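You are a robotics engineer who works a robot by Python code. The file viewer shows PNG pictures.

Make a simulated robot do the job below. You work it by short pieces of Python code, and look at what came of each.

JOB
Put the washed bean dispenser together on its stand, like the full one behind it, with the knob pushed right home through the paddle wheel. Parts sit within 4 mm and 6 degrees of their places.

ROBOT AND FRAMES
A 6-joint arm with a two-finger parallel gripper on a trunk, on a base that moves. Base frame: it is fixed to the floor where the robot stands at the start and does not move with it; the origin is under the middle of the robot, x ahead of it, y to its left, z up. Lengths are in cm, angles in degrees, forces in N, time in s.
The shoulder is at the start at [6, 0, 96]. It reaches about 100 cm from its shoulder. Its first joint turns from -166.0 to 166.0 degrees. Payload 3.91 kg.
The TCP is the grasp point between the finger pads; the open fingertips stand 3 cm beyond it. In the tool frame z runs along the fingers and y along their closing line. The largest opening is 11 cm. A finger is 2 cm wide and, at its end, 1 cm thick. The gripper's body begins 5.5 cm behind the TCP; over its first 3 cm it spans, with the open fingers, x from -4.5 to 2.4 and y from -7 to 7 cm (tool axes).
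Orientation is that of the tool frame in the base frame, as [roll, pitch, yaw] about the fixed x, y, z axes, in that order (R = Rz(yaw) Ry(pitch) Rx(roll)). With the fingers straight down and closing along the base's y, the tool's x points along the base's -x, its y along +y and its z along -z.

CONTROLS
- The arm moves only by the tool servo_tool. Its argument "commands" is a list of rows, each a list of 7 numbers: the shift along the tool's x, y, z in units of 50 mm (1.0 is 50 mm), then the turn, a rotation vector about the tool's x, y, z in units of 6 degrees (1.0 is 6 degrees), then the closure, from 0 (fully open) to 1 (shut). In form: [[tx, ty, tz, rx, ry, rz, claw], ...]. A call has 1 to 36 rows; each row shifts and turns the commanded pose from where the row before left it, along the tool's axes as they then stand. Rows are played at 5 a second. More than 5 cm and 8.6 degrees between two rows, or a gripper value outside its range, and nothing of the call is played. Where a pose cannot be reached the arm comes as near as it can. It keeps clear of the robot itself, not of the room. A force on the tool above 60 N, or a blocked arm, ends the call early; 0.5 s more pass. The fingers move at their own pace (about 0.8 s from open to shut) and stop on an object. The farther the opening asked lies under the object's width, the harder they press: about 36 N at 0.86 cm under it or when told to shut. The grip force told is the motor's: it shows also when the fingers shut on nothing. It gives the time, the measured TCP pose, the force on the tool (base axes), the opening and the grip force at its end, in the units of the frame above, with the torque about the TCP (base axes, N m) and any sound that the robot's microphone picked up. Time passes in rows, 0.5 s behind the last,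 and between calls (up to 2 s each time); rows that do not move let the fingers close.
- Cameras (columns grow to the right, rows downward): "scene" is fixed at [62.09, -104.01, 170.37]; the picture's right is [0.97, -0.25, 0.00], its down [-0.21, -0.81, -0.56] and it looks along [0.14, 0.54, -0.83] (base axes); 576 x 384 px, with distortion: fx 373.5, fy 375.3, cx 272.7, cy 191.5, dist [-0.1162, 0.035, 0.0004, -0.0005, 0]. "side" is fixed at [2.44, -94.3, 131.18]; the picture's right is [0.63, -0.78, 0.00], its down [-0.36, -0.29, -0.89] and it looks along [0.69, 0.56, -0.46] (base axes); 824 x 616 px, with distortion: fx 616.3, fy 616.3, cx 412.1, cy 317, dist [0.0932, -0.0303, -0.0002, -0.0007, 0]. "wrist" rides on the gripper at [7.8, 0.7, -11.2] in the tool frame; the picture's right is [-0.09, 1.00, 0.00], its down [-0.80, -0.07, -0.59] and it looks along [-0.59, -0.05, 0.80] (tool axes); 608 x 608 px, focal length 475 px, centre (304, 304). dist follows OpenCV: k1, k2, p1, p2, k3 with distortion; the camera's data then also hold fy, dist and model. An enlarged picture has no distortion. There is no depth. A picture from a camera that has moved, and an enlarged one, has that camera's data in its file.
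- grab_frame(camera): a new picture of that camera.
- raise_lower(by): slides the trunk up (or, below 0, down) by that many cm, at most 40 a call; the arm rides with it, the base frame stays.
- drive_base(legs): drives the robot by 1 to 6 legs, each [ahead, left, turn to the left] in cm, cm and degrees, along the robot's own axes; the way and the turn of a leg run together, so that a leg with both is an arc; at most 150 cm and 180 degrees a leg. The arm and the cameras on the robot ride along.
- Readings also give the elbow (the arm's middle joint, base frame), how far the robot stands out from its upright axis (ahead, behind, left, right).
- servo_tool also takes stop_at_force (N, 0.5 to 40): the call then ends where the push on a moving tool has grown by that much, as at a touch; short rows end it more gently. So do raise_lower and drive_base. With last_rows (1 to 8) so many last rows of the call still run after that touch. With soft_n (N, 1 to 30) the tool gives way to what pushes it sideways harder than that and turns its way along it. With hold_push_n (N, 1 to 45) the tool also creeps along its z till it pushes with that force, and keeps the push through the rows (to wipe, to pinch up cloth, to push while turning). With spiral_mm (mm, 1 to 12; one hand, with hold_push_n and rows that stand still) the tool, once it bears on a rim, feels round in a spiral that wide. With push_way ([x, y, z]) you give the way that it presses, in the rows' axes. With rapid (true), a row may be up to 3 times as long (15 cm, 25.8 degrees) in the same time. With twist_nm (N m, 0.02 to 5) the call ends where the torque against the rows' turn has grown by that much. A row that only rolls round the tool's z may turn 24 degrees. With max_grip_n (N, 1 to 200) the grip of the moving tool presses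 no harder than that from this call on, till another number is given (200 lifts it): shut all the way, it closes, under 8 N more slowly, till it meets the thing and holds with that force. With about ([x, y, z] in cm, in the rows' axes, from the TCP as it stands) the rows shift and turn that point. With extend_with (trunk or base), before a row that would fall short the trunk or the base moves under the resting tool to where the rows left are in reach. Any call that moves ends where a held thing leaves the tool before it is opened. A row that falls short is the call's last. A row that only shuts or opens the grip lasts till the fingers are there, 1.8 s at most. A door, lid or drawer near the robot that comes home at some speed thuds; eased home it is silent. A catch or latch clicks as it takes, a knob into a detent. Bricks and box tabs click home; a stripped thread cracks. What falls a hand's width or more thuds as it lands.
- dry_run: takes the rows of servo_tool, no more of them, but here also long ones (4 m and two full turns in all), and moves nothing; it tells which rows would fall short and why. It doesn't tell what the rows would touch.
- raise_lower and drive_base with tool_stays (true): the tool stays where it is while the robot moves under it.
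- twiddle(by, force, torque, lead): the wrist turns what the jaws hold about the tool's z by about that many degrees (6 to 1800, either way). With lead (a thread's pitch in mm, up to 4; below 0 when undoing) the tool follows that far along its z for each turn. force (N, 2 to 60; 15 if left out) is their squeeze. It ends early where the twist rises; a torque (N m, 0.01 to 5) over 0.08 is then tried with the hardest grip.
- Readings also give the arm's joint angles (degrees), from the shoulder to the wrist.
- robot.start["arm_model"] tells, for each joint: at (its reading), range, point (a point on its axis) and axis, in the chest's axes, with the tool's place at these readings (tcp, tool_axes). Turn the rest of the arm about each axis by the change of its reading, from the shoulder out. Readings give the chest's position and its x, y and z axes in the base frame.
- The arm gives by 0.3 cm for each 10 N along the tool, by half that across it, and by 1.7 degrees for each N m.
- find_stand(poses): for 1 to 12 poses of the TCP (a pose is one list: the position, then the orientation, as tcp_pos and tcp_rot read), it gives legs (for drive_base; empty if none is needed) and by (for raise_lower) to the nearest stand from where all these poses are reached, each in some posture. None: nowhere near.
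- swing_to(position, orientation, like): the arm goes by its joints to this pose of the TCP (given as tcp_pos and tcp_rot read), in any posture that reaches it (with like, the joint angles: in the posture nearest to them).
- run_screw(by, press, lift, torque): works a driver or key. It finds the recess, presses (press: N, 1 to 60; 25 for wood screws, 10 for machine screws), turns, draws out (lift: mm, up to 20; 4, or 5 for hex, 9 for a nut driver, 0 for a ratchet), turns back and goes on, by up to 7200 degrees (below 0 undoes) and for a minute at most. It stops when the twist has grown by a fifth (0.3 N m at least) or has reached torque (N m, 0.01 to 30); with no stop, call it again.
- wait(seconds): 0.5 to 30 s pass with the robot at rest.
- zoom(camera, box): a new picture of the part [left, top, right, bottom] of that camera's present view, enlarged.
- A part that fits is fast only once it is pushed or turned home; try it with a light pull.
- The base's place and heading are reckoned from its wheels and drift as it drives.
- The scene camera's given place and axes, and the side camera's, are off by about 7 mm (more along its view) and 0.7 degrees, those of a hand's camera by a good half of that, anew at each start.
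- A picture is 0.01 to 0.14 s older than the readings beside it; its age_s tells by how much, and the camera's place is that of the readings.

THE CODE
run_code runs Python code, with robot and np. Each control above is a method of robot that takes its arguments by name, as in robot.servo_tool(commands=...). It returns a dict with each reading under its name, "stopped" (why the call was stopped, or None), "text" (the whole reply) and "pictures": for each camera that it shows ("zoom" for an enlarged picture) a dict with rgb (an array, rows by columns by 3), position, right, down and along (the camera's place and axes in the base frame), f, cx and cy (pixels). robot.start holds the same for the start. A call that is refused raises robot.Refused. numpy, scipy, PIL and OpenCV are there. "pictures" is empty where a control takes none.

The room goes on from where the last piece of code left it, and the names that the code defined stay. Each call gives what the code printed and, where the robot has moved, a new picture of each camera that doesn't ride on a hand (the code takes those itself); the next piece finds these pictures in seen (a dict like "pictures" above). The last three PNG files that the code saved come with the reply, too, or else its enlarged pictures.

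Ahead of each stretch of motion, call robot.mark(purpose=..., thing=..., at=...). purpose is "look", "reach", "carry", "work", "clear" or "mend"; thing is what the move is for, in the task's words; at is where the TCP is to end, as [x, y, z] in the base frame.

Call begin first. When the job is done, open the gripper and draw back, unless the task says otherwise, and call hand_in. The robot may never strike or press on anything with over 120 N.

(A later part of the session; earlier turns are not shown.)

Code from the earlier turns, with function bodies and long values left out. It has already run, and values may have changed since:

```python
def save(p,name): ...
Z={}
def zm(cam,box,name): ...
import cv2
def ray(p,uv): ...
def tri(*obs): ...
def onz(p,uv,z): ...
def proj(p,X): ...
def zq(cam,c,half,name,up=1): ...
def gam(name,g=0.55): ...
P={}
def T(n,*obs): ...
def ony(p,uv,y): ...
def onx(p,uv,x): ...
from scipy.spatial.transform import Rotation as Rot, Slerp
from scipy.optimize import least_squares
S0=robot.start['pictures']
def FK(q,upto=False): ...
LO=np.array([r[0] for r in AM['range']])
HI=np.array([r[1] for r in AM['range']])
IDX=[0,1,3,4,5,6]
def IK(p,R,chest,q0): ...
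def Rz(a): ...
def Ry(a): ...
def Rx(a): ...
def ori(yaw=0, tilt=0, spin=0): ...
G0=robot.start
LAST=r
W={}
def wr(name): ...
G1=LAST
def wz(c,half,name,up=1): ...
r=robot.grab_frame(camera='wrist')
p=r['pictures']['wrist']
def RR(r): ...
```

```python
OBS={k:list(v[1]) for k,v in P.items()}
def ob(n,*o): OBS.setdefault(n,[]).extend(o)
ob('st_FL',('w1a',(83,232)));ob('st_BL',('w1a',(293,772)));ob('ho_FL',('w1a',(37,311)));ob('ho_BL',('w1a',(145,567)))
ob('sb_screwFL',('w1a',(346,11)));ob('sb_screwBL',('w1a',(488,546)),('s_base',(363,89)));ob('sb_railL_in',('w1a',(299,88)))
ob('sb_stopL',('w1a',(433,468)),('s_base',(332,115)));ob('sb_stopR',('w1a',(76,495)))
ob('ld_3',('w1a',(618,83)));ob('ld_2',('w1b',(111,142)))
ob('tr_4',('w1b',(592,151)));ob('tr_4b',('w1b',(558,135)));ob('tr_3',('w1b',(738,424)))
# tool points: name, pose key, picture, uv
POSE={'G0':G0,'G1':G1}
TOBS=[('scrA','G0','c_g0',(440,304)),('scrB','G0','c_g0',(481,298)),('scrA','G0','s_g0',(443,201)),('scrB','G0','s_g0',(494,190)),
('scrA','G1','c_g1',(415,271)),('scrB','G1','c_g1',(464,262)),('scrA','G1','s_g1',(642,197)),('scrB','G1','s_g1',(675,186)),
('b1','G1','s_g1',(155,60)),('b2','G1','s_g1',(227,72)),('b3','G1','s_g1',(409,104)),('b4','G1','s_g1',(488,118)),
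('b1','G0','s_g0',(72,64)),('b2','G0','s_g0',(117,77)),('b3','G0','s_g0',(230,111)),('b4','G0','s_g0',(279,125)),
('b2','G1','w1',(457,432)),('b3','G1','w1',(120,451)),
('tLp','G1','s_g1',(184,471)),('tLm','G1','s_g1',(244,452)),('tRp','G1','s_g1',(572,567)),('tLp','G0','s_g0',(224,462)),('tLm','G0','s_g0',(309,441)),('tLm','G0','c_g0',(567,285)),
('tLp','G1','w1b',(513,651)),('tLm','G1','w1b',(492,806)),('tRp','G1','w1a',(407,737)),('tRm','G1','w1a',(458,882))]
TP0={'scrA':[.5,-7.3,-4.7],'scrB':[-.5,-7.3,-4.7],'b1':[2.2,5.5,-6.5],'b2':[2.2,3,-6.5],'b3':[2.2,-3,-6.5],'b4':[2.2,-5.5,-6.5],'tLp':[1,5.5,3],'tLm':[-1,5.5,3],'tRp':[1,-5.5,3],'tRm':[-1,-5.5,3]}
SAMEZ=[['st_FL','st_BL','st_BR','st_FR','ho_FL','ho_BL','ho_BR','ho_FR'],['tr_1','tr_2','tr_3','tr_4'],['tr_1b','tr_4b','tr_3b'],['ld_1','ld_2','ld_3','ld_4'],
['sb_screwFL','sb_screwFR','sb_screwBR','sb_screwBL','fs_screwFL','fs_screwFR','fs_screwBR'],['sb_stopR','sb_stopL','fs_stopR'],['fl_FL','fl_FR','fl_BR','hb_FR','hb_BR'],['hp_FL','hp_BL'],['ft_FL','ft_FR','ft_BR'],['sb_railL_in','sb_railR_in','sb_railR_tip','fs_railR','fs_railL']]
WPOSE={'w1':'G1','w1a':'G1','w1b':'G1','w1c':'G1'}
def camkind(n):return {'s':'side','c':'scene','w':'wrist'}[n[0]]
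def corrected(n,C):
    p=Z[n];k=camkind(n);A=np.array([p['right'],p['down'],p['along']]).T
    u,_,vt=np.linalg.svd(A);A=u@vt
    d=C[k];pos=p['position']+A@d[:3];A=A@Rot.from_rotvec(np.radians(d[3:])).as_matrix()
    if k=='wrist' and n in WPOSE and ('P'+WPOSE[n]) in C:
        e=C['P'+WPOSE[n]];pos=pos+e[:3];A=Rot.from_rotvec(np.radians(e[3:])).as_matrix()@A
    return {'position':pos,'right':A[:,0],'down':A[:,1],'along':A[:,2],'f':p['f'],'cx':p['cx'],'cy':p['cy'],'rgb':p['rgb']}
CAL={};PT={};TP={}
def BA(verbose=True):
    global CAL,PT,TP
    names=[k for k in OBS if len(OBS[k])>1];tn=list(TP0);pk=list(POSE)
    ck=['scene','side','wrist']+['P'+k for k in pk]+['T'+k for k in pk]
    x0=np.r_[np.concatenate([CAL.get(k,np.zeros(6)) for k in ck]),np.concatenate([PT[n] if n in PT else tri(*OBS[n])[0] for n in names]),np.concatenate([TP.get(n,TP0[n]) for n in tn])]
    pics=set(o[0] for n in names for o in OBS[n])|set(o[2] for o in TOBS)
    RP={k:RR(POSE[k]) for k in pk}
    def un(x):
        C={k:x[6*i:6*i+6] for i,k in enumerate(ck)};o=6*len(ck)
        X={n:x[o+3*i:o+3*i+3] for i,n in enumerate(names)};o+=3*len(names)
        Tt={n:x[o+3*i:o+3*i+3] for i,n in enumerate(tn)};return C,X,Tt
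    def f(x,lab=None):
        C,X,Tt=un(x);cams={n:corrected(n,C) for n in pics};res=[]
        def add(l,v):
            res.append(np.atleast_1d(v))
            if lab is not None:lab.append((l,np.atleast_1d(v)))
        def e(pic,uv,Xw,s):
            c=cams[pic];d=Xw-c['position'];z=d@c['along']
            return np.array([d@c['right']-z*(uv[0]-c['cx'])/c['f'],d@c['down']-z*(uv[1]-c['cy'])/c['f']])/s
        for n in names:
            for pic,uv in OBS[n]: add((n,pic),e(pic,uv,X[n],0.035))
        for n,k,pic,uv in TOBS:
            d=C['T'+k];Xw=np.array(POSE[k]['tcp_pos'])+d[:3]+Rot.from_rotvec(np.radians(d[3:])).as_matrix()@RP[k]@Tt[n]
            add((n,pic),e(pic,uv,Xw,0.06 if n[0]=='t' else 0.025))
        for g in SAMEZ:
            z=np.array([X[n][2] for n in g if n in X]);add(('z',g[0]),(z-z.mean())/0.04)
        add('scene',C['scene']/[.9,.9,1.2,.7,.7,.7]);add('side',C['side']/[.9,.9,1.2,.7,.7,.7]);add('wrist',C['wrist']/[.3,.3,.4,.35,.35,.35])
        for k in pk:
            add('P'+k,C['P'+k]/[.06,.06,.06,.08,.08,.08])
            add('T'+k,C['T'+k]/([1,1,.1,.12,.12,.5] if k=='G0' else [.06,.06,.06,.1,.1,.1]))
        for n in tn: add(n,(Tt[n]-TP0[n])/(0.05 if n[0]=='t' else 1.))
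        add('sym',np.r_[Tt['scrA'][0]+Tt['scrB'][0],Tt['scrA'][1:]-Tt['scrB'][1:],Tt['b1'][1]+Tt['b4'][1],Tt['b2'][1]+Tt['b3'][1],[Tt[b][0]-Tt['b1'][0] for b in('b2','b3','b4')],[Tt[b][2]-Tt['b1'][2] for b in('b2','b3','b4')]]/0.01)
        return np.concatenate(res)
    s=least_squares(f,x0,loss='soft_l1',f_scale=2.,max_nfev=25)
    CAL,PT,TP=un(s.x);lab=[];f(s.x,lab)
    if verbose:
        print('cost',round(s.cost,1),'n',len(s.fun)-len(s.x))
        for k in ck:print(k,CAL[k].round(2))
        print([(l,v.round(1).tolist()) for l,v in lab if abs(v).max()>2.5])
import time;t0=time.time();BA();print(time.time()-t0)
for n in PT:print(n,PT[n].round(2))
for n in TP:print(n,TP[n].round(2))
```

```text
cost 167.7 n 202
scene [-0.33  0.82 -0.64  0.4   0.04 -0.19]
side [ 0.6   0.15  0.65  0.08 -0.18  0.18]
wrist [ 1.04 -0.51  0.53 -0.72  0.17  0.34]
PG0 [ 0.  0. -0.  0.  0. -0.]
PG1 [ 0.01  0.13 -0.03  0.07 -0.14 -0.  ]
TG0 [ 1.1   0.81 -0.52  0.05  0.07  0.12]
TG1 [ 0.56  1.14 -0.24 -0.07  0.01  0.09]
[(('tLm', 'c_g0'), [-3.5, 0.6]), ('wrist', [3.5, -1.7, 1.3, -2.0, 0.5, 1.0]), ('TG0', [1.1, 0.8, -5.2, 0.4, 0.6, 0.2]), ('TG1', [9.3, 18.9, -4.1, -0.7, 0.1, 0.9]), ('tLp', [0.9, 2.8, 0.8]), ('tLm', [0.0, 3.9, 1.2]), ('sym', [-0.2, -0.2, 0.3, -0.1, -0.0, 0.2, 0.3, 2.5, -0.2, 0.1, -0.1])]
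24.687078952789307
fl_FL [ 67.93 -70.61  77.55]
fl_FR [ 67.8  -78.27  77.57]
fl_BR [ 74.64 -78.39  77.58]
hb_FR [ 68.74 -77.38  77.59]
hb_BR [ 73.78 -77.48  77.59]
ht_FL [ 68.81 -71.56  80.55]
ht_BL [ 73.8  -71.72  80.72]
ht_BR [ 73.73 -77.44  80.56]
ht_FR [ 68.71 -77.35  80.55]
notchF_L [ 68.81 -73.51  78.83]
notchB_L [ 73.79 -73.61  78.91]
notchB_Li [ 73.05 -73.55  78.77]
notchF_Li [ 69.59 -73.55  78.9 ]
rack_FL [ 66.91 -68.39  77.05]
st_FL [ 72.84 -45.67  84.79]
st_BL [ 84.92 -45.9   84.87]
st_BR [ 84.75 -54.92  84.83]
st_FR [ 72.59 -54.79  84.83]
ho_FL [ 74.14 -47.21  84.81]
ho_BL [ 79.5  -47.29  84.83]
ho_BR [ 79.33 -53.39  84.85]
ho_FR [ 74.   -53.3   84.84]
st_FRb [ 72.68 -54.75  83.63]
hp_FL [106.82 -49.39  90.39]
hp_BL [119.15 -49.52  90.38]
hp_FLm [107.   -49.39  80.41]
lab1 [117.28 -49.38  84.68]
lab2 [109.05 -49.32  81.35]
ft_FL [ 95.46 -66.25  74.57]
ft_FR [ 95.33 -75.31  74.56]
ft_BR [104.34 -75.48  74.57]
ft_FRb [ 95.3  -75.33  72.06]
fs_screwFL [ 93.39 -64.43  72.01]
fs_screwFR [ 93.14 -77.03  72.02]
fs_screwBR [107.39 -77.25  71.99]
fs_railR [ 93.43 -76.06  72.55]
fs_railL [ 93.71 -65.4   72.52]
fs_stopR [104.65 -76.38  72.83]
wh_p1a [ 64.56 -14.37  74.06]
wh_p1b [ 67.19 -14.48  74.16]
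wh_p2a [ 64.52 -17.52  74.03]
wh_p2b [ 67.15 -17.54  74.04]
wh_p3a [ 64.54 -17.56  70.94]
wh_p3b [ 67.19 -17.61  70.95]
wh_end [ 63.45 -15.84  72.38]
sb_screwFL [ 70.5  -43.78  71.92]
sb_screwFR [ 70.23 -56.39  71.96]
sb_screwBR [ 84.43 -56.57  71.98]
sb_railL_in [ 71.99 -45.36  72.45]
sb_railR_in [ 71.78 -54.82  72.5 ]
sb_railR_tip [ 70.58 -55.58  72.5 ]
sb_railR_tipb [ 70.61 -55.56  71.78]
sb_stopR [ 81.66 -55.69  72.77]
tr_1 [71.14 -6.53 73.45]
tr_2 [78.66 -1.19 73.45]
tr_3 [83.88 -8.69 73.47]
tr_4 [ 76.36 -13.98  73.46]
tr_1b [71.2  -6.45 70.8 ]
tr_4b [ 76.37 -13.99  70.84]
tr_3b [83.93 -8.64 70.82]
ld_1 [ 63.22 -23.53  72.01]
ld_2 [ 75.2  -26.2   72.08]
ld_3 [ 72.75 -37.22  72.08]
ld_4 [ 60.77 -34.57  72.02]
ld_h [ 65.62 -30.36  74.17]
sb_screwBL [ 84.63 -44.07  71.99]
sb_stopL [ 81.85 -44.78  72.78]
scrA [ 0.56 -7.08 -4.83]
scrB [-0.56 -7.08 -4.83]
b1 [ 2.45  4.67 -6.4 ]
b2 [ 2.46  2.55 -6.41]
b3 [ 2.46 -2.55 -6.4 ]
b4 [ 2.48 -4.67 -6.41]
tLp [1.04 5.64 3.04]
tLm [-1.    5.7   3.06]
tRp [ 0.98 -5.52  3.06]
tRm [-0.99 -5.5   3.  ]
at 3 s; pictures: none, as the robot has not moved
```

```python
def BA(verbose=True,iters=6):
    global CAL,PT,TP,COV
    names=[k for k in OBS if len(OBS[k])>1];tn=list(TP0);pk=list(POSE)
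    ck=['scene','side','wrist']+['P'+k for k in pk]+['T'+k for k in pk]
    x=np.r_[np.concatenate([CAL.get(k,np.zeros(6)) for k in ck]),np.concatenate([PT[n] if n in PT else tri(*[(corrected(a,CAL),b) for a,b in OBS[n]])[0] for n in names]),np.concatenate([TP.get(n,TP0[n]) for n in tn])].astype(float)
    pics=sorted(set(o[0] for n in names for o in OBS[n])|set(o[2] for o in TOBS));pi={n:i for i,n in enumerate(pics)}
    ci={k:i for i,k in enumerate(ck)};ni={n:i for i,n in enumerate(names)};ti={n:i for i,n in enumerate(tn)}
    A0=[]
    for n in pics:
        p=Z[n];u,_,vt=np.linalg.svd(np.array([p['right'],p['down'],p['along']]).T);A0.append(u@vt)
    A0=np.array(A0);pos0=np.array([Z[n]['position'] for n in pics]);kk=np.array([ci[camkind(n)] for n in pics])
    pp=np.array([ci['P'+WPOSE[n]] if camkind(n)=='wrist' else -1 for n in pics])
    L=[(n,pic,uv) for n in names for pic,uv in OBS[n]];L2=[(n,pic,uv) for n,k,pic,uv in TOBS];LL=L+L2
    op=np.array([pi[l[1]] for l in LL]);on=np.array([ni[l[0]] for l in L]);ot=np.array([ti[l[0]] for l in L2]);ok=np.array([ci['T'+o[1]] for o in TOBS])
    tp0=np.array([POSE[o[1]]['tcp_pos'] for o in TOBS]);tR=np.array([RR(POSE[o[1]]) for o in TOBS])
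    xy=np.array([[(uv[0]-Z[pic]['cx'])/Z[pic]['f'],(uv[1]-Z[pic]['cy'])/Z[pic]['f']] for n,pic,uv in LL])
    sg=np.array([0.035]*len(L)+[0.06 if l[0][0]=='t' else 0.025 for l in L2])
    PR=np.array([[1,1,1.2,.7,.7,.7]]*2+[[.3,.3,.4,.35,.35,.35]]+[[.06,.06,.06,.08,.08,.08]]*len(pk)+[[1,1,.1,.12,.12,.5] if k=='G0' else [.06,.06,.06,.1,.1,.1] for k in pk])
    T0=np.array([TP0[n] for n in tn]);TS=np.array([0.05 if n[0]=='t' else 1. for n in tn])[:,None]
    gz=[[ni[n] for n in g if n in ni] for g in SAMEZ];nc=6*len(ck);nx=3*len(names)
    def f(x):
        C=x[:nc].reshape(-1,6);X=x[nc:nc+nx].reshape(-1,3);Tt=x[nc+nx:].reshape(-1,3)
        C=np.vstack([C,np.zeros(6)]);M=Rot.from_rotvec(np.radians(C[:,3:])).as_matrix()
        pos=pos0+np.einsum('nij,nj->ni',A0,C[kk,:3])+C[pp,:3];A=M[pp]@A0@M[kk]
        Xw=np.vstack([X[on],tp0+C[ok,:3]+np.einsum('nij,nj->ni',M[ok]@tR,Tt[ot])])
        d=np.einsum('nij,ni->nj',A[op],Xw-pos[op]);e=(d[:,:2]-d[:,2:]*xy)/sg[:,None]
        g=lambda n:Tt[ti[n]]
        sym=np.r_[g('scrA')[0]+g('scrB')[0],g('scrA')[1:]-g('scrB')[1:],g('b1')[1]+g('b4')[1],g('b2')[1]+g('b3')[1],[g(b)[0]-g('b1')[0] for b in('b2','b3','b4')],[g(b)[2]-g('b1')[2] for b in('b2','b3','b4')]]/0.01
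        return np.concatenate([e.ravel()]+[(X[i,2]-X[i,2].mean())/0.04 for i in gz]+[(C[:-1]/PR).ravel(),((Tt-T0)/TS).ravel(),sym])
    no=2*len(LL)
    for it in range(iters):
        r=f(x);J=np.array([(f(x+1e-4*np.eye(1,len(x),i)[0])-r)/1e-4 for i in range(len(x))]).T
        w=np.ones(len(r))
        if it>1:w[:no]=1/np.sqrt(1+(r[:no]/2.5)**2)
        H=(J*w[:,None]**2).T@J;x=x-np.linalg.solve(H,J.T@(w**2*r))
    r=f(x);sd=np.sqrt(np.diag(np.linalg.inv(H)))
    CAL={k:x[6*i:6*i+6] for i,k in enumerate(ck)};PT={n:x[nc+3*i:nc+3*i+3] for n,i in ni.items()};TP={n:x[nc+nx+3*i:nc+nx+3*i+3] for n,i in ti.items()}
    COV={n:sd[nc+3*i:nc+3*i+3] for n,i in ni.items()}
    if verbose:
        print('chi2',round(r@r,1),'dof',len(r)-len(x))
        for k in ck:print(k,CAL[k].round(2))
        e=r[:no].reshape(-1,2);print([(l[0],l[1],v.round(1).tolist()) for l,v in zip(LL,e) if abs(v).max()>2.5])
t0=time.time();BA();print(time.time()-t0)
for n in PT:print(n,PT[n].round(2),COV[n].round(2))
for n in TP:print(n,TP[n].round(2))
```

```text
chi2 68.0 dof 202
scene [ 0.15  0.57  0.31 -0.02 -0.61  0.27]
side [ 0.72 -0.39  1.24 -0.14  0.01  0.44]
wrist [ 0.09 -0.46  0.34  0.04 -0.47  0.12]
PG0 [0. 0. 0. 0. 0. 0.]
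PG1 [-0.01  0.   -0.02 -0.02  0.   -0.02]
TG0 [ 1.24 -0.9  -0.05  0.06  0.    0.07]
TG1 [ 0.    0.    0.04 -0.04 -0.01  0.02]
[]
0.7851362228393555
fl_FL [ 67.08 -71.06  78.6 ] [0.16 0.22 0.17]
fl_FR [ 66.94 -78.55  78.6 ] [0.17 0.26 0.17]
fl_BR [ 73.62 -78.7   78.6 ] [0.17 0.26 0.17]
hb_FR [ 67.86 -77.68  78.63] [0.17 0.25 0.17]
hb_BR [ 72.79 -77.81  78.62] [0.16 0.26 0.17]
ht_FL [ 67.98 -71.98  81.52] [0.15 0.23 0.16]
ht_BL [ 72.86 -72.16  81.67] [0.15 0.23 0.16]
ht_BR [ 72.79 -77.75  81.49] [0.16 0.25 0.16]
ht_FR [ 67.88 -77.64  81.5 ] [0.17 0.25 0.16]
notchF_L [ 67.95 -73.9   79.85] [0.16 0.23 0.17]
notchB_L [ 72.82 -74.02  79.9 ] [0.15 0.24 0.16]
notchB_Li [ 72.1  -73.95  79.77] [0.16 0.24 0.16]
notchF_Li [ 68.72 -73.94  79.91] [0.16 0.24 0.16]
rack_FL [ 66.06 -68.9   78.15] [0.15 0.21 0.17]
st_FL [ 71.98 -46.74  85.7 ] [0.09 0.11 0.12]
st_BL [ 83.78 -47.    85.71] [0.1  0.12 0.12]
st_BR [ 83.59 -55.83  85.7 ] [0.11 0.16 0.12]
st_FR [ 71.74 -55.61  85.71] [0.11 0.15 0.12]
ho_FL [ 73.26 -48.25  85.72] [0.09 0.12 0.12]
ho_BL [ 78.49 -48.34  85.71] [0.09 0.12 0.12]
ho_BR [ 78.31 -54.3   85.72] [0.1  0.15 0.12]
ho_FR [ 73.11 -54.16  85.72] [0.1  0.14 0.12]
st_FRb [ 71.8  -55.58  84.56] [0.11 0.15 0.14]
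hp_FL [105.06 -50.6   91.07] [0.18 0.17 0.11]
hp_BL [116.92 -50.86  91.06] [0.24 0.2  0.12]
hp_FLm [105.08 -50.65  81.38] [0.19 0.18 0.15]
lab1 [115.05 -50.72  85.53] [0.23 0.2  0.14]
lab2 [107.06 -50.6   82.29] [0.2  0.18 0.15]
ft_FL [ 93.86 -66.98  75.65] [0.17 0.22 0.17]
ft_FR [ 93.74 -75.81  75.63] [0.18 0.26 0.17]
ft_BR [102.47 -76.03  75.65] [0.21 0.28 0.17]
ft_FRb [ 93.67 -75.84  73.2 ] [0.19 0.26 0.19]
fs_screwFL [ 91.78 -65.22  73.22] [0.16 0.21 0.18]
fs_screwFR [ 91.54 -77.5   73.22] [0.18 0.27 0.18]
fs_screwBR [105.34 -77.79  73.19] [0.23 0.29 0.18]
fs_railR [ 91.81 -76.56  73.75] [0.18 0.26 0.18]
fs_railL [ 92.08 -66.17  73.74] [0.16 0.22 0.18]
fs_stopR [102.71 -76.92  74.01] [0.21 0.28 0.18]
wh_p1a [ 63.71 -16.48  75.54] [0.12 0.15 0.17]
wh_p1b [ 66.27 -16.6   75.62] [0.12 0.14 0.17]
wh_p2a [ 63.67 -19.52  75.49] [0.12 0.14 0.17]
wh_p2b [ 66.23 -19.56  75.49] [0.11 0.13 0.17]
wh_p3a [ 63.64 -19.61  72.52] [0.12 0.14 0.19]
wh_p3b [ 66.22 -19.67  72.51] [0.12 0.14 0.19]
wh_end [ 62.6  -17.92  73.93] [0.12 0.14 0.18]
sb_screwFL [ 69.5  -44.98  73.22] [0.1  0.12 0.18]
sb_screwFR [ 69.24 -57.23  73.21] [0.12 0.16 0.18]
sb_screwBR [ 83.08 -57.51  73.21] [0.13 0.17 0.18]
sb_railL_in [ 70.96 -46.52  73.73] [0.1  0.12 0.18]
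sb_railR_in [ 70.76 -55.72  73.75] [0.12 0.16 0.18]
sb_railR_tip [ 69.59 -56.44  73.75] [0.12 0.16 0.18]
sb_railR_tipb [ 69.59 -56.45  73.09] [0.12 0.16 0.19]
sb_stopR [ 80.37 -56.65  74.  ] [0.12 0.16 0.18]
tr_1 [70.13 -8.88 74.87] [0.13 0.17 0.17]
tr_2 [77.43 -3.8  74.87] [0.14 0.19 0.17]
tr_3 [ 82.48 -11.1   74.87] [0.13 0.16 0.17]
tr_4 [ 75.23 -16.1   74.84] [0.11 0.13 0.17]
tr_1b [70.15 -8.84 72.32] [0.13 0.17 0.18]
tr_4b [ 75.2  -16.14  72.31] [0.11 0.13 0.18]
tr_3b [ 82.49 -11.11  72.33] [0.14 0.16 0.18]
ld_1 [ 62.42 -25.26  73.42] [0.12 0.12 0.18]
ld_2 [ 74.1  -27.9   73.43] [0.1  0.1  0.17]
ld_3 [ 71.71 -38.59  73.42] [0.09 0.1  0.17]
ld_4 [ 60.01 -35.98  73.41] [0.12 0.11 0.18]
ld_h [ 64.74 -31.95  75.56] [0.11 0.11 0.17]
sb_screwBL [ 83.29 -45.3   73.22] [0.11 0.12 0.18]
sb_stopL [ 80.59 -45.98  73.99] [0.1  0.12 0.18]
scrA [ 0.55 -7.06 -4.83]
scrB [-0.55 -7.06 -4.83]
b1 [ 2.3   4.56 -6.35]
b2 [ 2.3   2.49 -6.35]
b3 [ 2.3  -2.49 -6.35]
b4 [ 2.29 -4.56 -6.35]
tLp [0.99 5.52 2.99]
tLm [-0.99  5.53  3.  ]
tRp [ 0.97 -5.52  3.  ]
tRm [-1.   -5.52  3.  ]
at 3 s; pictures: none, as the robot has not moved
```

```python
zq('side',(365,112),42,'s_cam');gam('s_cam',.7)
zq('scene',(240,58),28,'c_cam',1.5);gam('c_cam',.6)
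def CC(n):return corrected(n,CAL)
def ctri(*obs):return tri(*[(CC(a),b) for a,b in obs])
print(proj(CC('s_cam'),CC('w1')['position']),proj(CC('c_cam'),CC('w1')['position']))
zq('side',(290,450),70,'s_chest');gam('s_chest',.7)
```

```text
[235.26265695 369.23571913] [256.16818495 317.2574845 ]
at 3 s; pictures: s_cam.png, c_cam.png, s_chest.png
```

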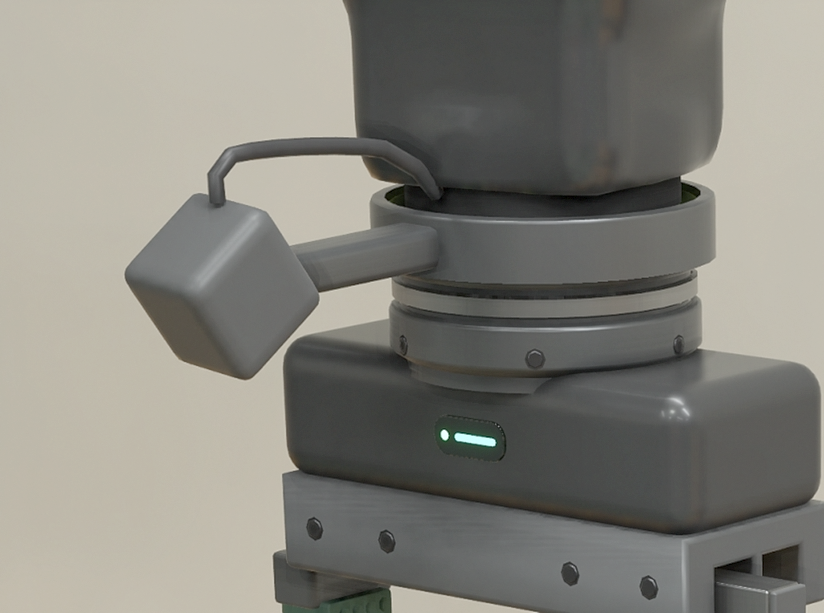

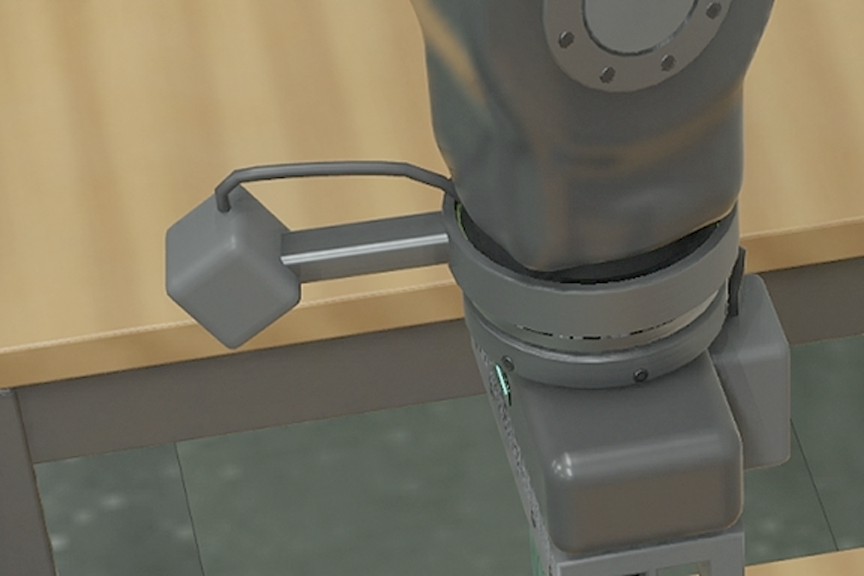

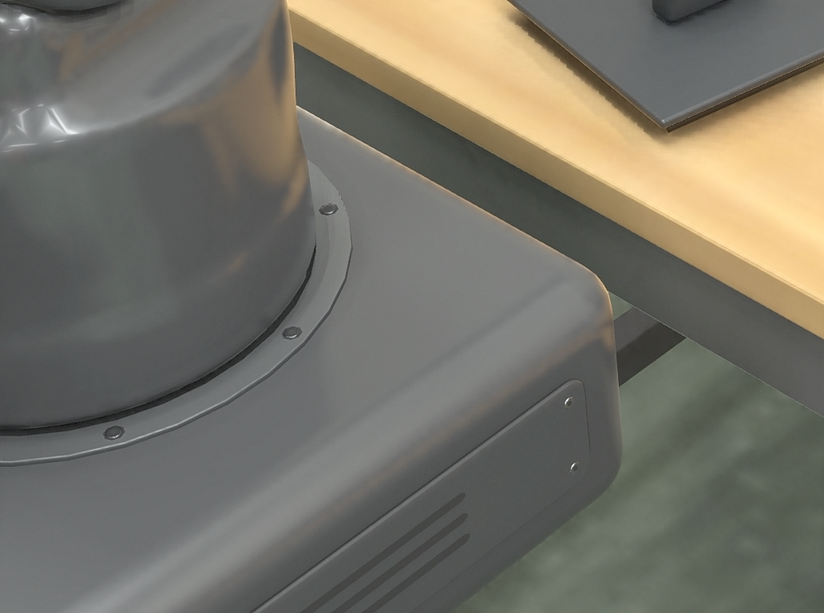

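```python
print('chest corner',onz(CC('s_chest'),(595,280),78))
def cur():return np.array(LAST['tcp_pos'],float),RR(LAST)
def ang(Ra,Rb):return np.degrees(Rot.from_matrix(Ra.T@Rb).magnitude())
def torows(poses,claws,start=None):
    p,R=start if start is not None else cur();rows=[]
    for (p2,R2),c in zip(poses,claws):
        rows.append([float(v) for v in np.r_[R.T@(p2-p)/5,np.degrees(Rot.from_matrix(R.T@R2).as_rotvec())/6,c]]);p,R=p2,R2
    return rows
def resample(dense,v=3.5,w=7.,ramp=2.5,nmin=2):
    ps=np.array([d[0] for d in dense]);Rs=Rot.from_matrix(np.array([d[1] for d in dense]))
    ds=np.maximum(np.linalg.norm(np.diff(ps,axis=0),axis=1)/v,np.degrees((Rs[:-1].inv()*Rs[1:]).magnitude())/w)+1e-9
    s=np.r_[0,np.cumsum(ds)];n=max(nmin,int(np.ceil(s[-1]+min(ramp,s[-1]))))
    t=np.arange(n)+.5;vel=np.minimum(1,np.minimum(t,n-t)/ramp);u=np.cumsum(vel)/vel.sum()*s[-1];u[-1]=s[-1];u=np.minimum(u,s[-1])
    sl=Slerp(s,Rs)
    return [(np.array([np.interp(x,s,ps[:,k]) for k in range(3)]),sl(x).as_matrix()) for x in u]
def blend(pts,rad,lerp,dist):
    out=[pts[0]];prev=pts[0]
    for i in range(1,len(pts)):
        if i<len(pts)-1:
            r=rad[i-1] if hasattr(rad,'__len__') else rad
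            a=lerp(pts[i],pts[i-1],min(.5,r/max(dist(pts[i],pts[i-1]),1e-6)));b=lerp(pts[i],pts[i+1],min(.5,r/max(dist(pts[i],pts[i+1]),1e-6)))
            out+=[lerp(prev,a,t) for t in np.linspace(0,1,21)[1:]]
            out+=[lerp(lerp(a,pts[i],t),lerp(pts[i],b,t),t) for t in np.linspace(0,1,13)[1:]];prev=b
        else: out+=[lerp(prev,pts[i],t) for t in np.linspace(0,1,21)[1:]]
    return out
def plerp(a,b,t):return (a[0]+(b[0]-a[0])*t,a[1]@Rot.from_rotvec(t*Rot.from_matrix(a[1].T@b[1]).as_rotvec()).as_matrix())
def cpath(wps,rad=3,**k):
    pts=[cur()]+[(np.array(p,float),R) for p,R in wps]
    return resample(blend(pts,rad,plerp,lambda a,b:np.linalg.norm(a[0]-b[0])),**k)
def chest():return np.array(LAST['chest position']),np.array(LAST['chest axes']).T
def FKw(q):
    c,A=chest();p,R=FK(q);return c+A@p,A@R
def IKw(p,R,q0):
    c,A=chest();p=A.T@(np.array(p,float)-c);R=A.T@R
    def f(x):
        q=np.zeros(7);q[IDX]=x;pp,R2=FK(q);return np.r_[pp-p,20*Rot.from_matrix(R2.T@R).as_rotvec()]
    s=least_squares(f,np.clip(np.array(q0,float)[IDX],LO[IDX]+.1,HI[IDX]-.1),bounds=(LO[IDX],HI[IDX]))
    q=np.zeros(7);q[IDX]=s.x
    if np.linalg.norm(s.fun)>.05:print('IK short',np.linalg.norm(s.fun).round(2))
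    return q
def jpath(wps,rad=4,**k):
    qs=[IKw(*cur(),LAST['joint angles'])]
    for p,R,seed in wps:qs.append(IKw(p,R,qs[-1] if seed is None else seed))
    print('joints',[q.round(0).tolist() for q in qs])
    dense=blend(qs,rad,lambda a,b,t:a+(b-a)*t,lambda a,b:np.linalg.norm(FKw(a)[0]-FKw(b)[0]))
    return resample([FKw(q) for q in dense],**k)
def qtrace(poses):
    q=np.array(LAST['joint angles'],float)
    for p,R in poses:
        q=IKw(p,R,q);print(p.round(1),q[IDX].round(0))
CLAW=0.
def show(r):print({k:r.get(k) for k in ('stopped','tcp_pos','tcp_rot','wrist_force','moment','width','finger_force','joint angles','chest position')})
def play(poses,claw=None,hold=0,span=(0,1),**k):
    global LAST,CLAW
    n=len(poses);c1=CLAW if claw is None else claw
    cl=[CLAW+(c1-CLAW)*np.clip(((i+1)/n-span[0])/(span[1]-span[0]),0,1) for i in range(n)]
    rows=torows(poses,cl)+[[0,0,0,0,0,0,float(c1)]]*hold
    for i in range(0,len(rows),36):
        LAST=robot.servo_tool(commands=rows[i:i+36],**k)
        if LAST['stopped']:break
    CLAW=c1;print(LAST['text']);return LAST
def dry(poses):
    rows=torows(poses,[CLAW]*len(poses));print(len(rows),'rows;',robot.dry_run(commands=rows[:36])['text'])
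def wc(w):return float(np.clip(1-w/11,0,1))
pre=np.array([72.0,-13.0,83.5]);Rt=ori(34.8,45)
path=jpath([(pre,Rt,[-35,50,0,120,0,-40,0])])
for p,R in path:print(p.round(1),R[:,2].round(2))
dry(path)
```

```text
chest corner [ 48.4  -44.62  78.  ]
joints [[-12.0, 12.0, 0.0, 93.0, 0.0, 75.0, 12.0], [-42.0, 34.0, 0.0, 130.0, 10.0, -30.0, -4.0]]
[ 76.2 -30.7 104. ] [ 0.01  0.01 -1.  ]
[ 76.8 -29.7 102.5] [ 0.04  0.02 -1.  ]
[ 77.6 -27.8 100.1] [ 0.09  0.04 -1.  ]
[ 78.2 -25.9  97.6] [ 0.14  0.07 -0.99]
[ 78.5 -23.8  95.2] [ 0.19  0.11 -0.98]
[ 78.5 -21.8  92.8] [ 0.24  0.14 -0.96]
[ 78.3 -19.7  90.4] [ 0.3   0.18 -0.94]
[ 77.6 -17.6  88.1] [ 0.36  0.23 -0.9 ]
[ 76.4 -15.8  86. ] [ 0.43  0.28 -0.86]
[ 75.  -14.4  84.6] [ 0.49  0.32 -0.81]
[ 73.4 -13.5  83.7] [ 0.54  0.37 -0.76]
[ 72.3 -13.1  83.5] [ 0.57  0.39 -0.72]
[ 72.  -13.   83.5] [ 0.58  0.4  -0.71]
13 rows; every row is in reach
at 3 s; pictures: scene, side
```

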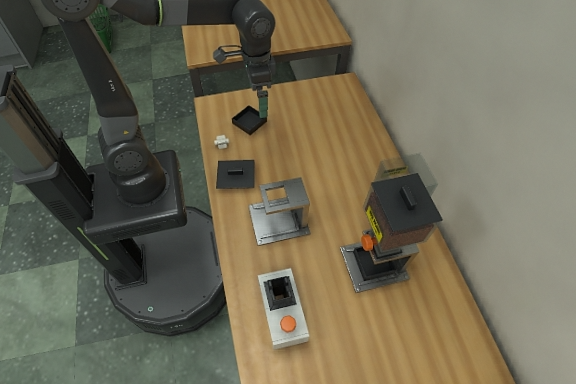

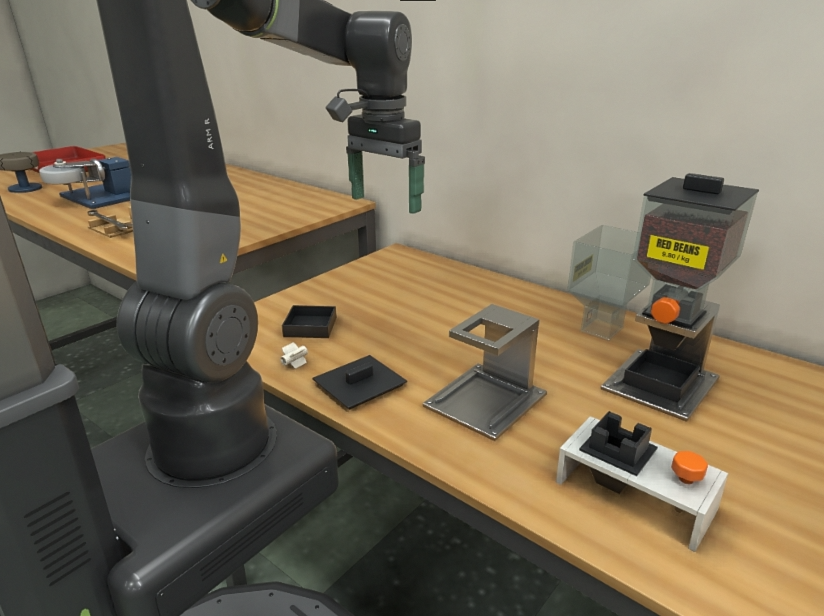

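```python
robot.mark(purpose='reach',thing='drip tray',at=[72.4,-12.7,76.1])
play(path)
POSE['G2']=LAST
def uv0(cam,X):
    p=S0[cam];k=CAL[cam];A=np.array([p['right'],p['down'],p['along']]).T;pos=p['position']+A@k[:3];A=A@Rot.from_rotvec(np.radians(k[3:])).as_matrix()
    d=A.T@(np.array(X,float)-pos);K=np.array([[p['f'],0,p['cx']],[0,p['fy'],p['cy']],[0,0,1]])
    return cv2.projectPoints(d[None],np.zeros(3),np.zeros(3),K,np.array(p['dist']))[0].ravel()
def zat(cam,X,half,name,up=None):
    return zq(cam,uv0(cam,X),half,name,up or (1.5 if cam=='scene' else 1))
def toolw(x):p,R=cur();return p+R@np.array(x,float)
def tpred(pic):print(pic,{n:proj(CC(pic),toolw(TP[n])).round(0).tolist() for n in TP})
zat('side',toolw([0,0,-2]),45,'s_g2');zat('scene',toolw([0,-3,-2]),26,'c_g2');wr('w2');WPOSE['w2']='G2'
tpred('s_g2');tpred('c_g2')
```

```text
clock: 5.7
tcp_pos: [71.98, -13.15, 83.28]
tcp_rot: [-179.7, 45.1, -145.0]
wrist_force: [-0.2, 0.0, 0.0]
moment: [0.04, 0.0, -0.02]
width: 11.0
finger_force: 0.2
joint angles: [-42.0, 34.7, 0.0, 130.7, 9.9, -30.7, -3.7]
elbow: [53.56, -19.02, 134.25]
joints allow a turn about the tool's z of: [170.0, -170.0]
trunk travel left (down, up): [-37.5, 16.5]
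robot x, y, heading: [31.85, -32.31, 0.1]
stands out: [45.8, 28.0, 28.0, 28.0]
chest position: [32.14, -32.24, 96.04]
chest axes: [[1.0, -0.0049, -0.0004], [0.0049, 1.0, -0.0007], [0.0004, 0.0007, 1.0]]
s_g2 {'scrA': [652.0, 293.0], 'scrB': [655.0, 253.0], 'b1': [187.0, 328.0], 'b2': [266.0, 330.0], 'b3': [459.0, 333.0], 'b4': [539.0, 334.0], 'tLp': [252.0, 400.0], 'tLm': [259.0, 333.0], 'tRp': [645.0, 407.0], 'tRm': [651.0, 340.0]}
c_g2 {'scrA': [475.0, 361.0], 'scrB': [491.0, 327.0], 'b1': [135.0, 225.0], 'b2': [184.0, 257.0], 'b3': [305.0, 335.0], 'b4': [356.0, 369.0], 'tLp': [314.0, 217.0], 'tLm': [340.0, 160.0], 'tRp': [572.0, 381.0], 'tRm': [600.0, 322.0]}
at 6 s; pictures: scene, side, s_g2.png, c_g2.png, w2.png
```

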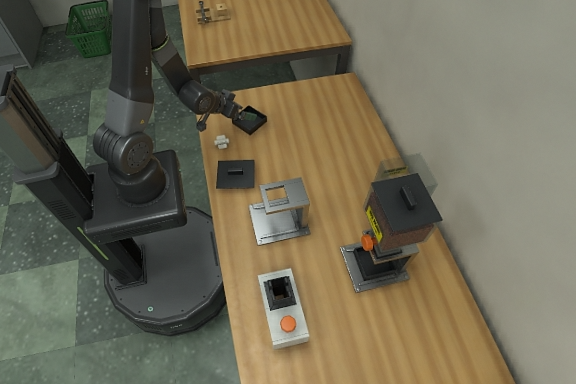

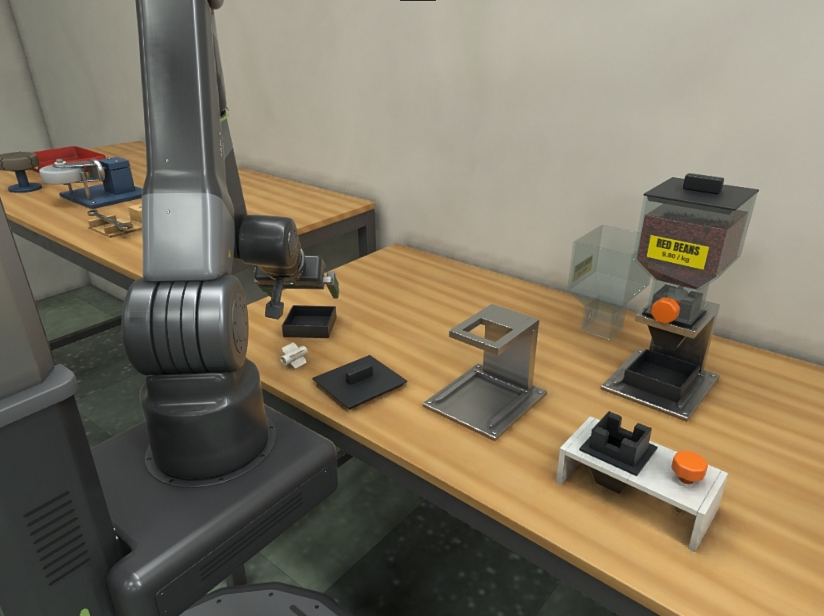

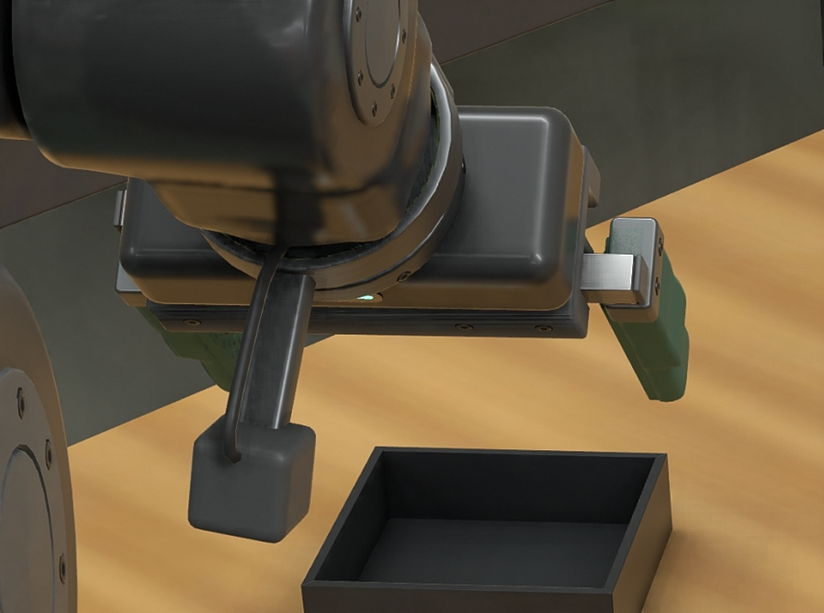

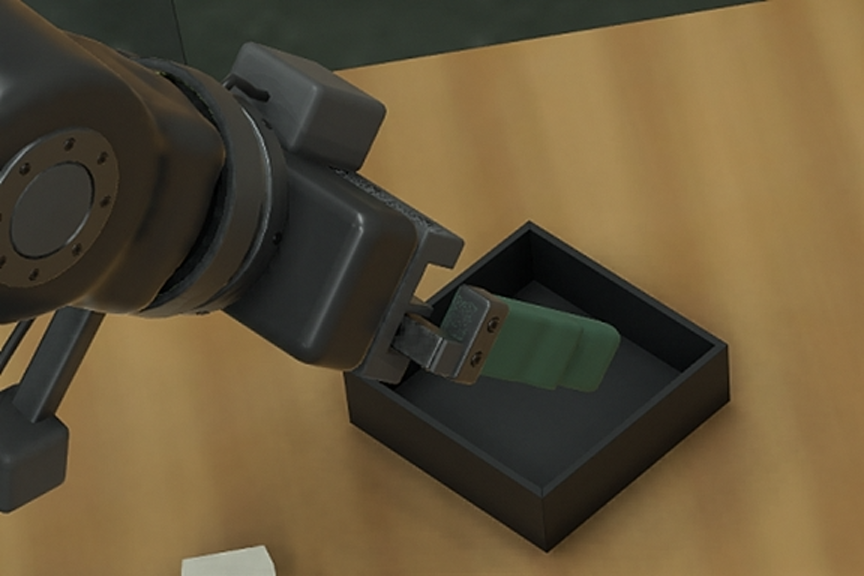

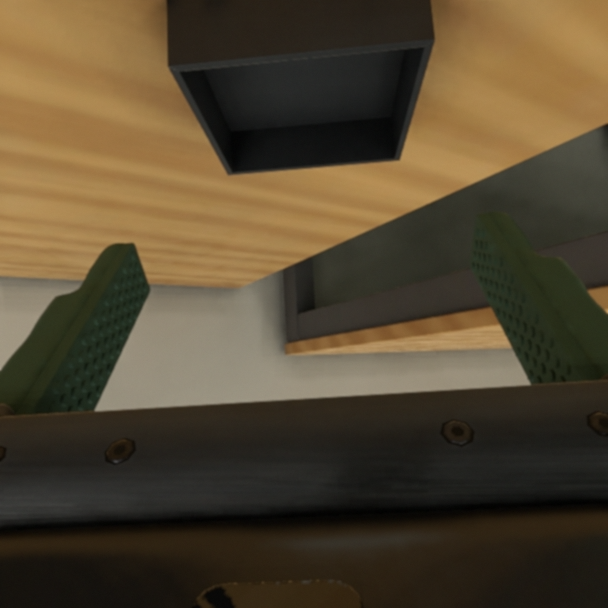

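```python
TOBS+=[('scrA','G2','s_g2',(657,286)),('scrB','G2','s_g2',(660,246)),('b1','G2','s_g2',(192,322)),('b3','G2','s_g2',(464,327)),('b4','G2','s_g2',(544,328)),('scrA','G2','c_g2',(477,359)),('scrB','G2','c_g2',(493,325))]
ob('tr_4',('w2',(168,67)));ob('tr_1',('w2',(434,39)));ob('tr_3',('w2',(228,175)));ob('tr_2',('w2',(400,160)))
BA()
def rep(*ns):
    for n in ns:print(n,PT[n].round(2),COV[n].round(2))
rep('tr_1','tr_2','tr_3','tr_4','tr_4b','sb_railL_in','sb_railR_in','sb_railR_tipb','sb_stopL','sb_stopR','st_FL','st_FR','st_FRb','wh_p2a')
def rect(ns):
    X=np.array([PT[n] for n in ns]);c=X.mean(0);u=(X[1]-X[0]+X[2]-X[3])/2;v=(X[0]-X[3]+X[1]-X[2])/2
    y=(np.degrees(np.arctan2(u[1],u[0]))+np.degrees(np.arctan2(-v[0],v[1])))/2
    print(c.round(2),'yaw',y.round(2),'size',np.linalg.norm(u).round(2),np.linalg.norm(v).round(2));return c,y
trc,try_=rect(['tr_1','tr_2','tr_3','tr_4']);stc,sty=rect(['st_FL','st_BL','st_BR','st_FR']);hoc,hoy=rect(['ho_FL','ho_BL','ho_BR','ho_FR']);sbc,sby=rect(['sb_screwFL','sb_screwBL','sb_screwBR','sb_screwFR'])
```

```text
chi2 73.9 dof 224
scene [ 0.11  0.73 -0.32 -0.02 -0.57  0.28]
side [ 0.7  -0.28  0.6  -0.16  0.02  0.45]
wrist [ 0.1  -0.49  0.22  0.   -0.46  0.14]
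PG0 [0. 0. 0. 0. 0. 0.]
PG1 [ 0.   -0.   -0.04 -0.01  0.01 -0.02]
PG2 [-0.02 -0.01  0.   -0.   -0.01 -0.01]
TG0 [ 1.03 -0.66 -0.07  0.07  0.01  0.05]
TG1 [-0.02  0.01  0.02 -0.04 -0.    0.03]
TG2 [ 0.03  0.    0.04 -0.02 -0.01  0.01]
[]
tr_1 [70.12 -8.68 74.64] [0.07 0.09 0.08]
tr_2 [77.46 -3.55 74.63] [0.09 0.1  0.08]
tr_3 [ 82.55 -10.9   74.61] [0.08 0.08 0.08]
tr_4 [ 75.24 -15.96  74.6 ] [0.06 0.07 0.07]
tr_4b [ 75.21 -16.    72.06] [0.07 0.08 0.08]
sb_railL_in [ 70.92 -46.6   73.51] [0.09 0.09 0.09]
sb_railR_in [ 70.71 -55.86  73.53] [0.1  0.11 0.09]
sb_railR_tipb [ 69.54 -56.59  72.86] [0.11 0.11 0.11]
sb_stopL [ 80.62 -46.06  73.76] [0.09 0.09 0.09]
sb_stopR [ 80.4  -56.79  73.77] [0.1  0.11 0.09]
st_FL [ 71.95 -46.82  85.56] [0.07 0.08 0.07]
st_FR [ 71.7  -55.75  85.57] [0.09 0.1  0.08]
st_FRb [ 71.76 -55.72  84.41] [0.1  0.1  0.09]
wh_p2a [ 63.59 -19.4   75.27] [0.07 0.09 0.09]
[76.34 -9.77 74.62] yaw 34.86 size 8.93 8.92
[ 77.77 -51.4   85.56] yaw -1.31 size 11.9 8.91
[ 75.78 -51.37  85.57] yaw -1.45 size 5.25 5.98
[ 76.28 -51.36  72.98] yaw -1.18 size 13.91 12.32
at 6 s; pictures: none, as the robot has not moved
```

```python
u=Rz(try_)@[1,0,0]
g=trc-4.78*u;g[2]=75.85;Rt=ori(try_,45)
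robot.mark(purpose='reach',thing='drip tray',at=g.round(1).tolist())
def grip(c,n=1,**k):
    global LAST,CLAW
    LAST=robot.servo_tool(commands=[[0,0,0,0,0,0,float(c)]]*n,**k);CLAW=c;print(LAST['text'])
play(cpath([(g,Rt)],v=2.2))
print(g)
grip(1.0)
POSE['G3']=LAST
wr('w3');WPOSE['w3']='G3'
zat('side',toolw([0,0,0]),45,'s_g3');zat('scene',toolw([0,0,0]),26,'c_g3')
```

```text
clock: 7.8
tcp_pos: [72.38, -12.4, 75.93]
tcp_rot: [-179.9, 45.0, -145.1]
wrist_force: [-0.1, -0.5, 0.6]
moment: [-0.01, 0.0, 0.01]
width: 11.0
finger_force: 0.0
joint angles: [-42.8, 52.0, 0.0, 129.0, 7.7, -46.2, 0.1]
elbow: [60.82, -11.54, 126.31]
joints allow a turn about the tool's z of: [170.0, -170.0]
trunk travel left (down, up): [-37.5, 16.5]
robot x, y, heading: [31.85, -32.31, 0.1]
stands out: [46.2, 28.0, 29.1, 28.0]
chest position: [32.16, -32.22, 96.04]
chest axes: [[1.0, -0.0049, -0.0007], [0.0049, 1.0, -0.0009], [0.0007, 0.0009, 1.0]]
[ 72.420542   -12.50504461  75.85      ]
clock: 8.9
tcp_pos: [72.36, -12.48, 76.03]
tcp_rot: [179.9, 44.7, -145.2]
wrist_force: [-0.6, 0.8, 2.3]
mean force: [-0.04, 0.01, 1.02]
moment: [0.04, 0.03, 0.02]
width: 8.91
finger_force: 36.7
joint angles: [-42.6, 51.7, 0.0, 129.1, 7.2, -45.6, 0.3]
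elbow: [60.73, -11.47, 126.33]
joints allow a turn about the tool's z of: [170.0, -170.0]
trunk travel left (down, up): [-37.5, 16.5]
robot x, y, heading: [31.85, -32.3, 0.1]
stands out: [45.5, 28.0, 28.8, 28.0]
chest position: [32.15, -32.22, 96.04]
chest axes: [[1.0, -0.0049, -0.0005], [0.0049, 1.0, -0.0009], [0.0005, 0.0009, 1.0]]
at 9 s; pictures: scene, side, w3.png, s_g3.png, c_g3.png
```

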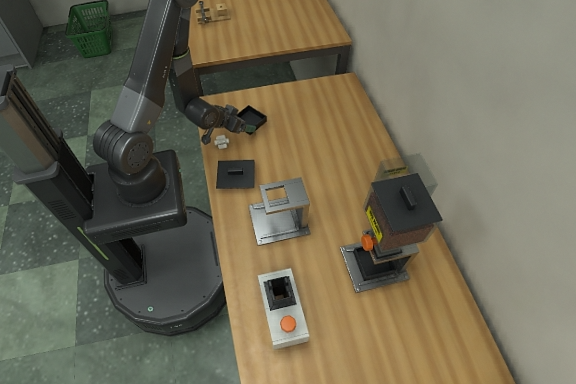

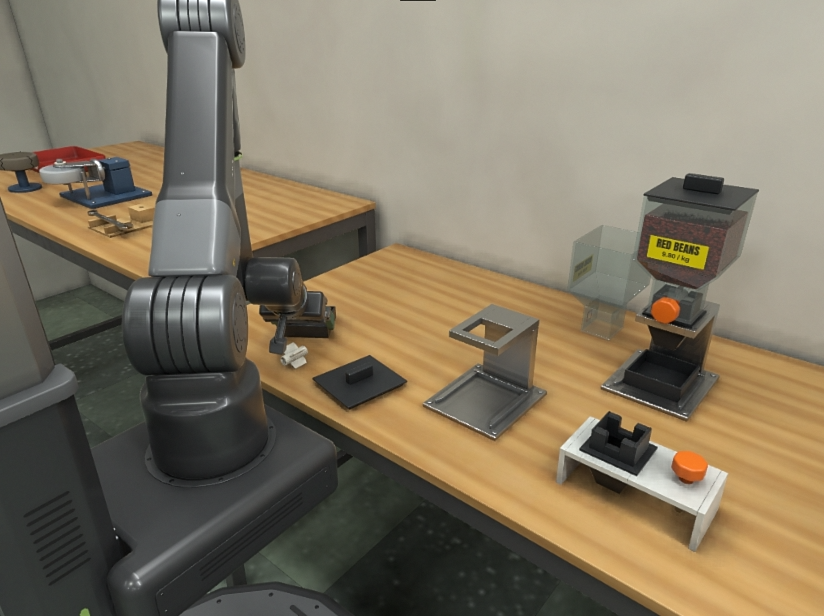

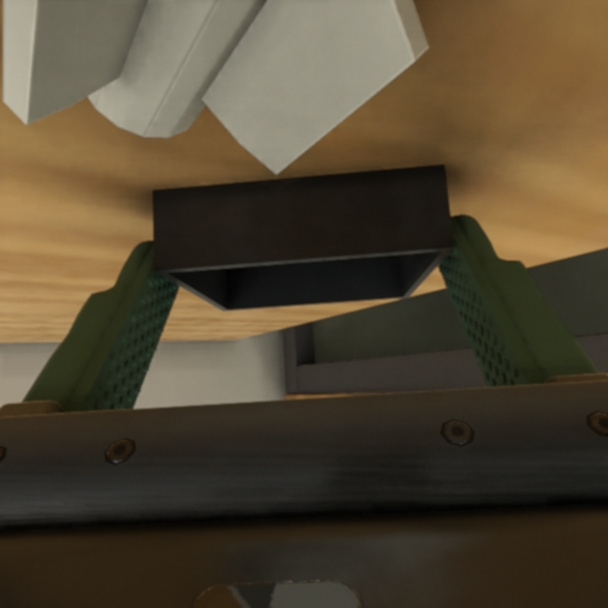

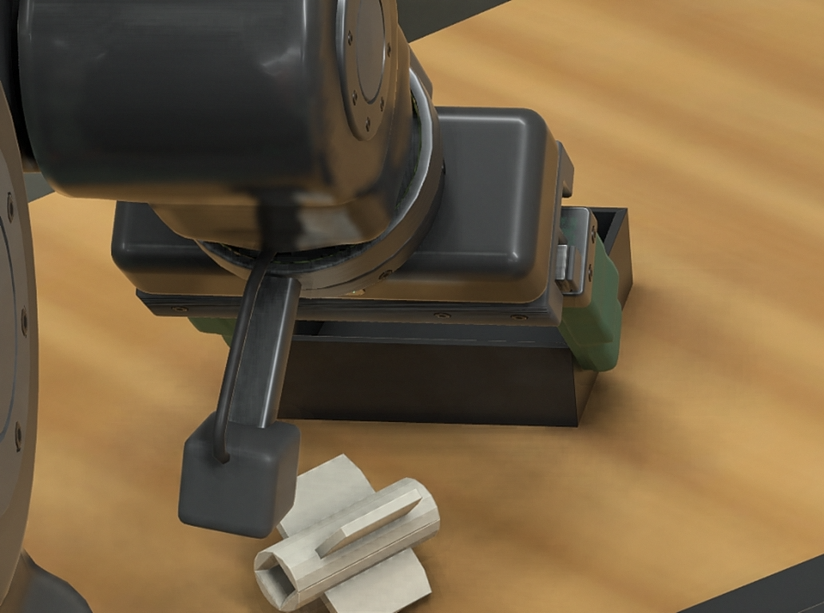

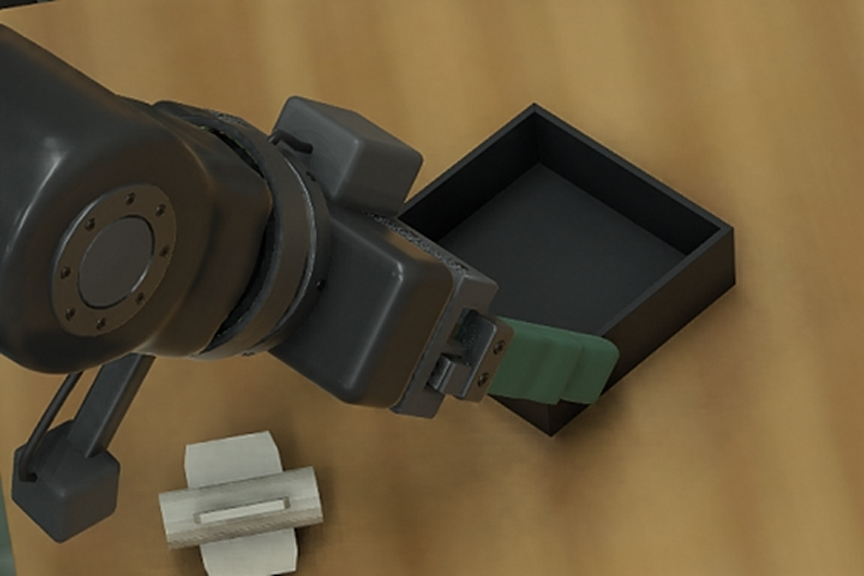

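```python
SY=-1.3;su=Rz(SY)@[1,0,0];sv=Rz(SY)@[0,1,0]
stop=(PT['sb_stopL']+PT['sb_stopR'])/2
tfin=stop-(4.46+4.8)*su;tfin[2]=76.8;print(tfin)
p0,R0=cur();Rp=ori(SY,44.8)
wps=[(p0+[0.3,0,6],R0),([73,-30,82],ori(15,44.8)),([69.8,-44,81],Rp),(tfin-1.8*su+[0,0,3.6],Rp),(tfin-1.6*su+[0,0,1.4],Rp)]
path=cpath(wps,rad=[3,6,3,1.5],v=3.2)
qtrace(path);dry(path)
```

```text
[ 71.2531101  -51.21483491  76.8       ]
[ 72.4 -12.5  76.7] [-42.  50. 129.   7. -44.   0.]
[ 72.5 -12.5  78.5] [-42.  46. 129.   7. -40.  -1.]
[ 72.6 -13.4  81.4] [-41.  39. 130.   8. -34.  -2.]
[ 72.7 -16.4  82. ] [-37.  38. 132.   8. -35.  -2.]
[ 72.8 -19.5  82. ] [-33.  38. 134.   6. -37.  -1.]
[ 72.9 -22.6  82. ] [-28.  38. 136.   5. -39.  -1.]
[ 72.9 -25.8  82. ] [-22.  38. 137.   3. -41.  -0.]
[ 72.7 -28.9  81.9] [-17.  39. 139.   0. -42.   0.]
[ 72.4 -32.   81.8] [-11.  39. 140.  -2. -44.   0.]
[ 71.8 -35.1  81.6] [ -4.  40. 141.  -5. -46.  -0.]
[ 71.1 -38.1  81.4] [  2.  41. 141.  -8. -47.  -0.]
[ 70.5 -41.2  81.2] [  9.  42. 141. -11. -48.  -1.]
[ 69.9 -44.2  81. ] [ 17.  42. 141. -16. -48.  -1.]
[ 69.6 -47.3  80.7] [ 25.  42. 139. -23. -46.  -1.]
[ 69.5 -50.4  80.4] [ 33.  43. 137. -32. -45.  -0.]
[ 69.6 -51.2  78.8] [ 35.  47. 136. -32. -47.  -2.]
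[ 69.7 -51.2  78.2] [ 34.  48. 136. -31. -48.  -3.]
17 rows; every row is in reach
at 9 s; pictures: scene, side
```

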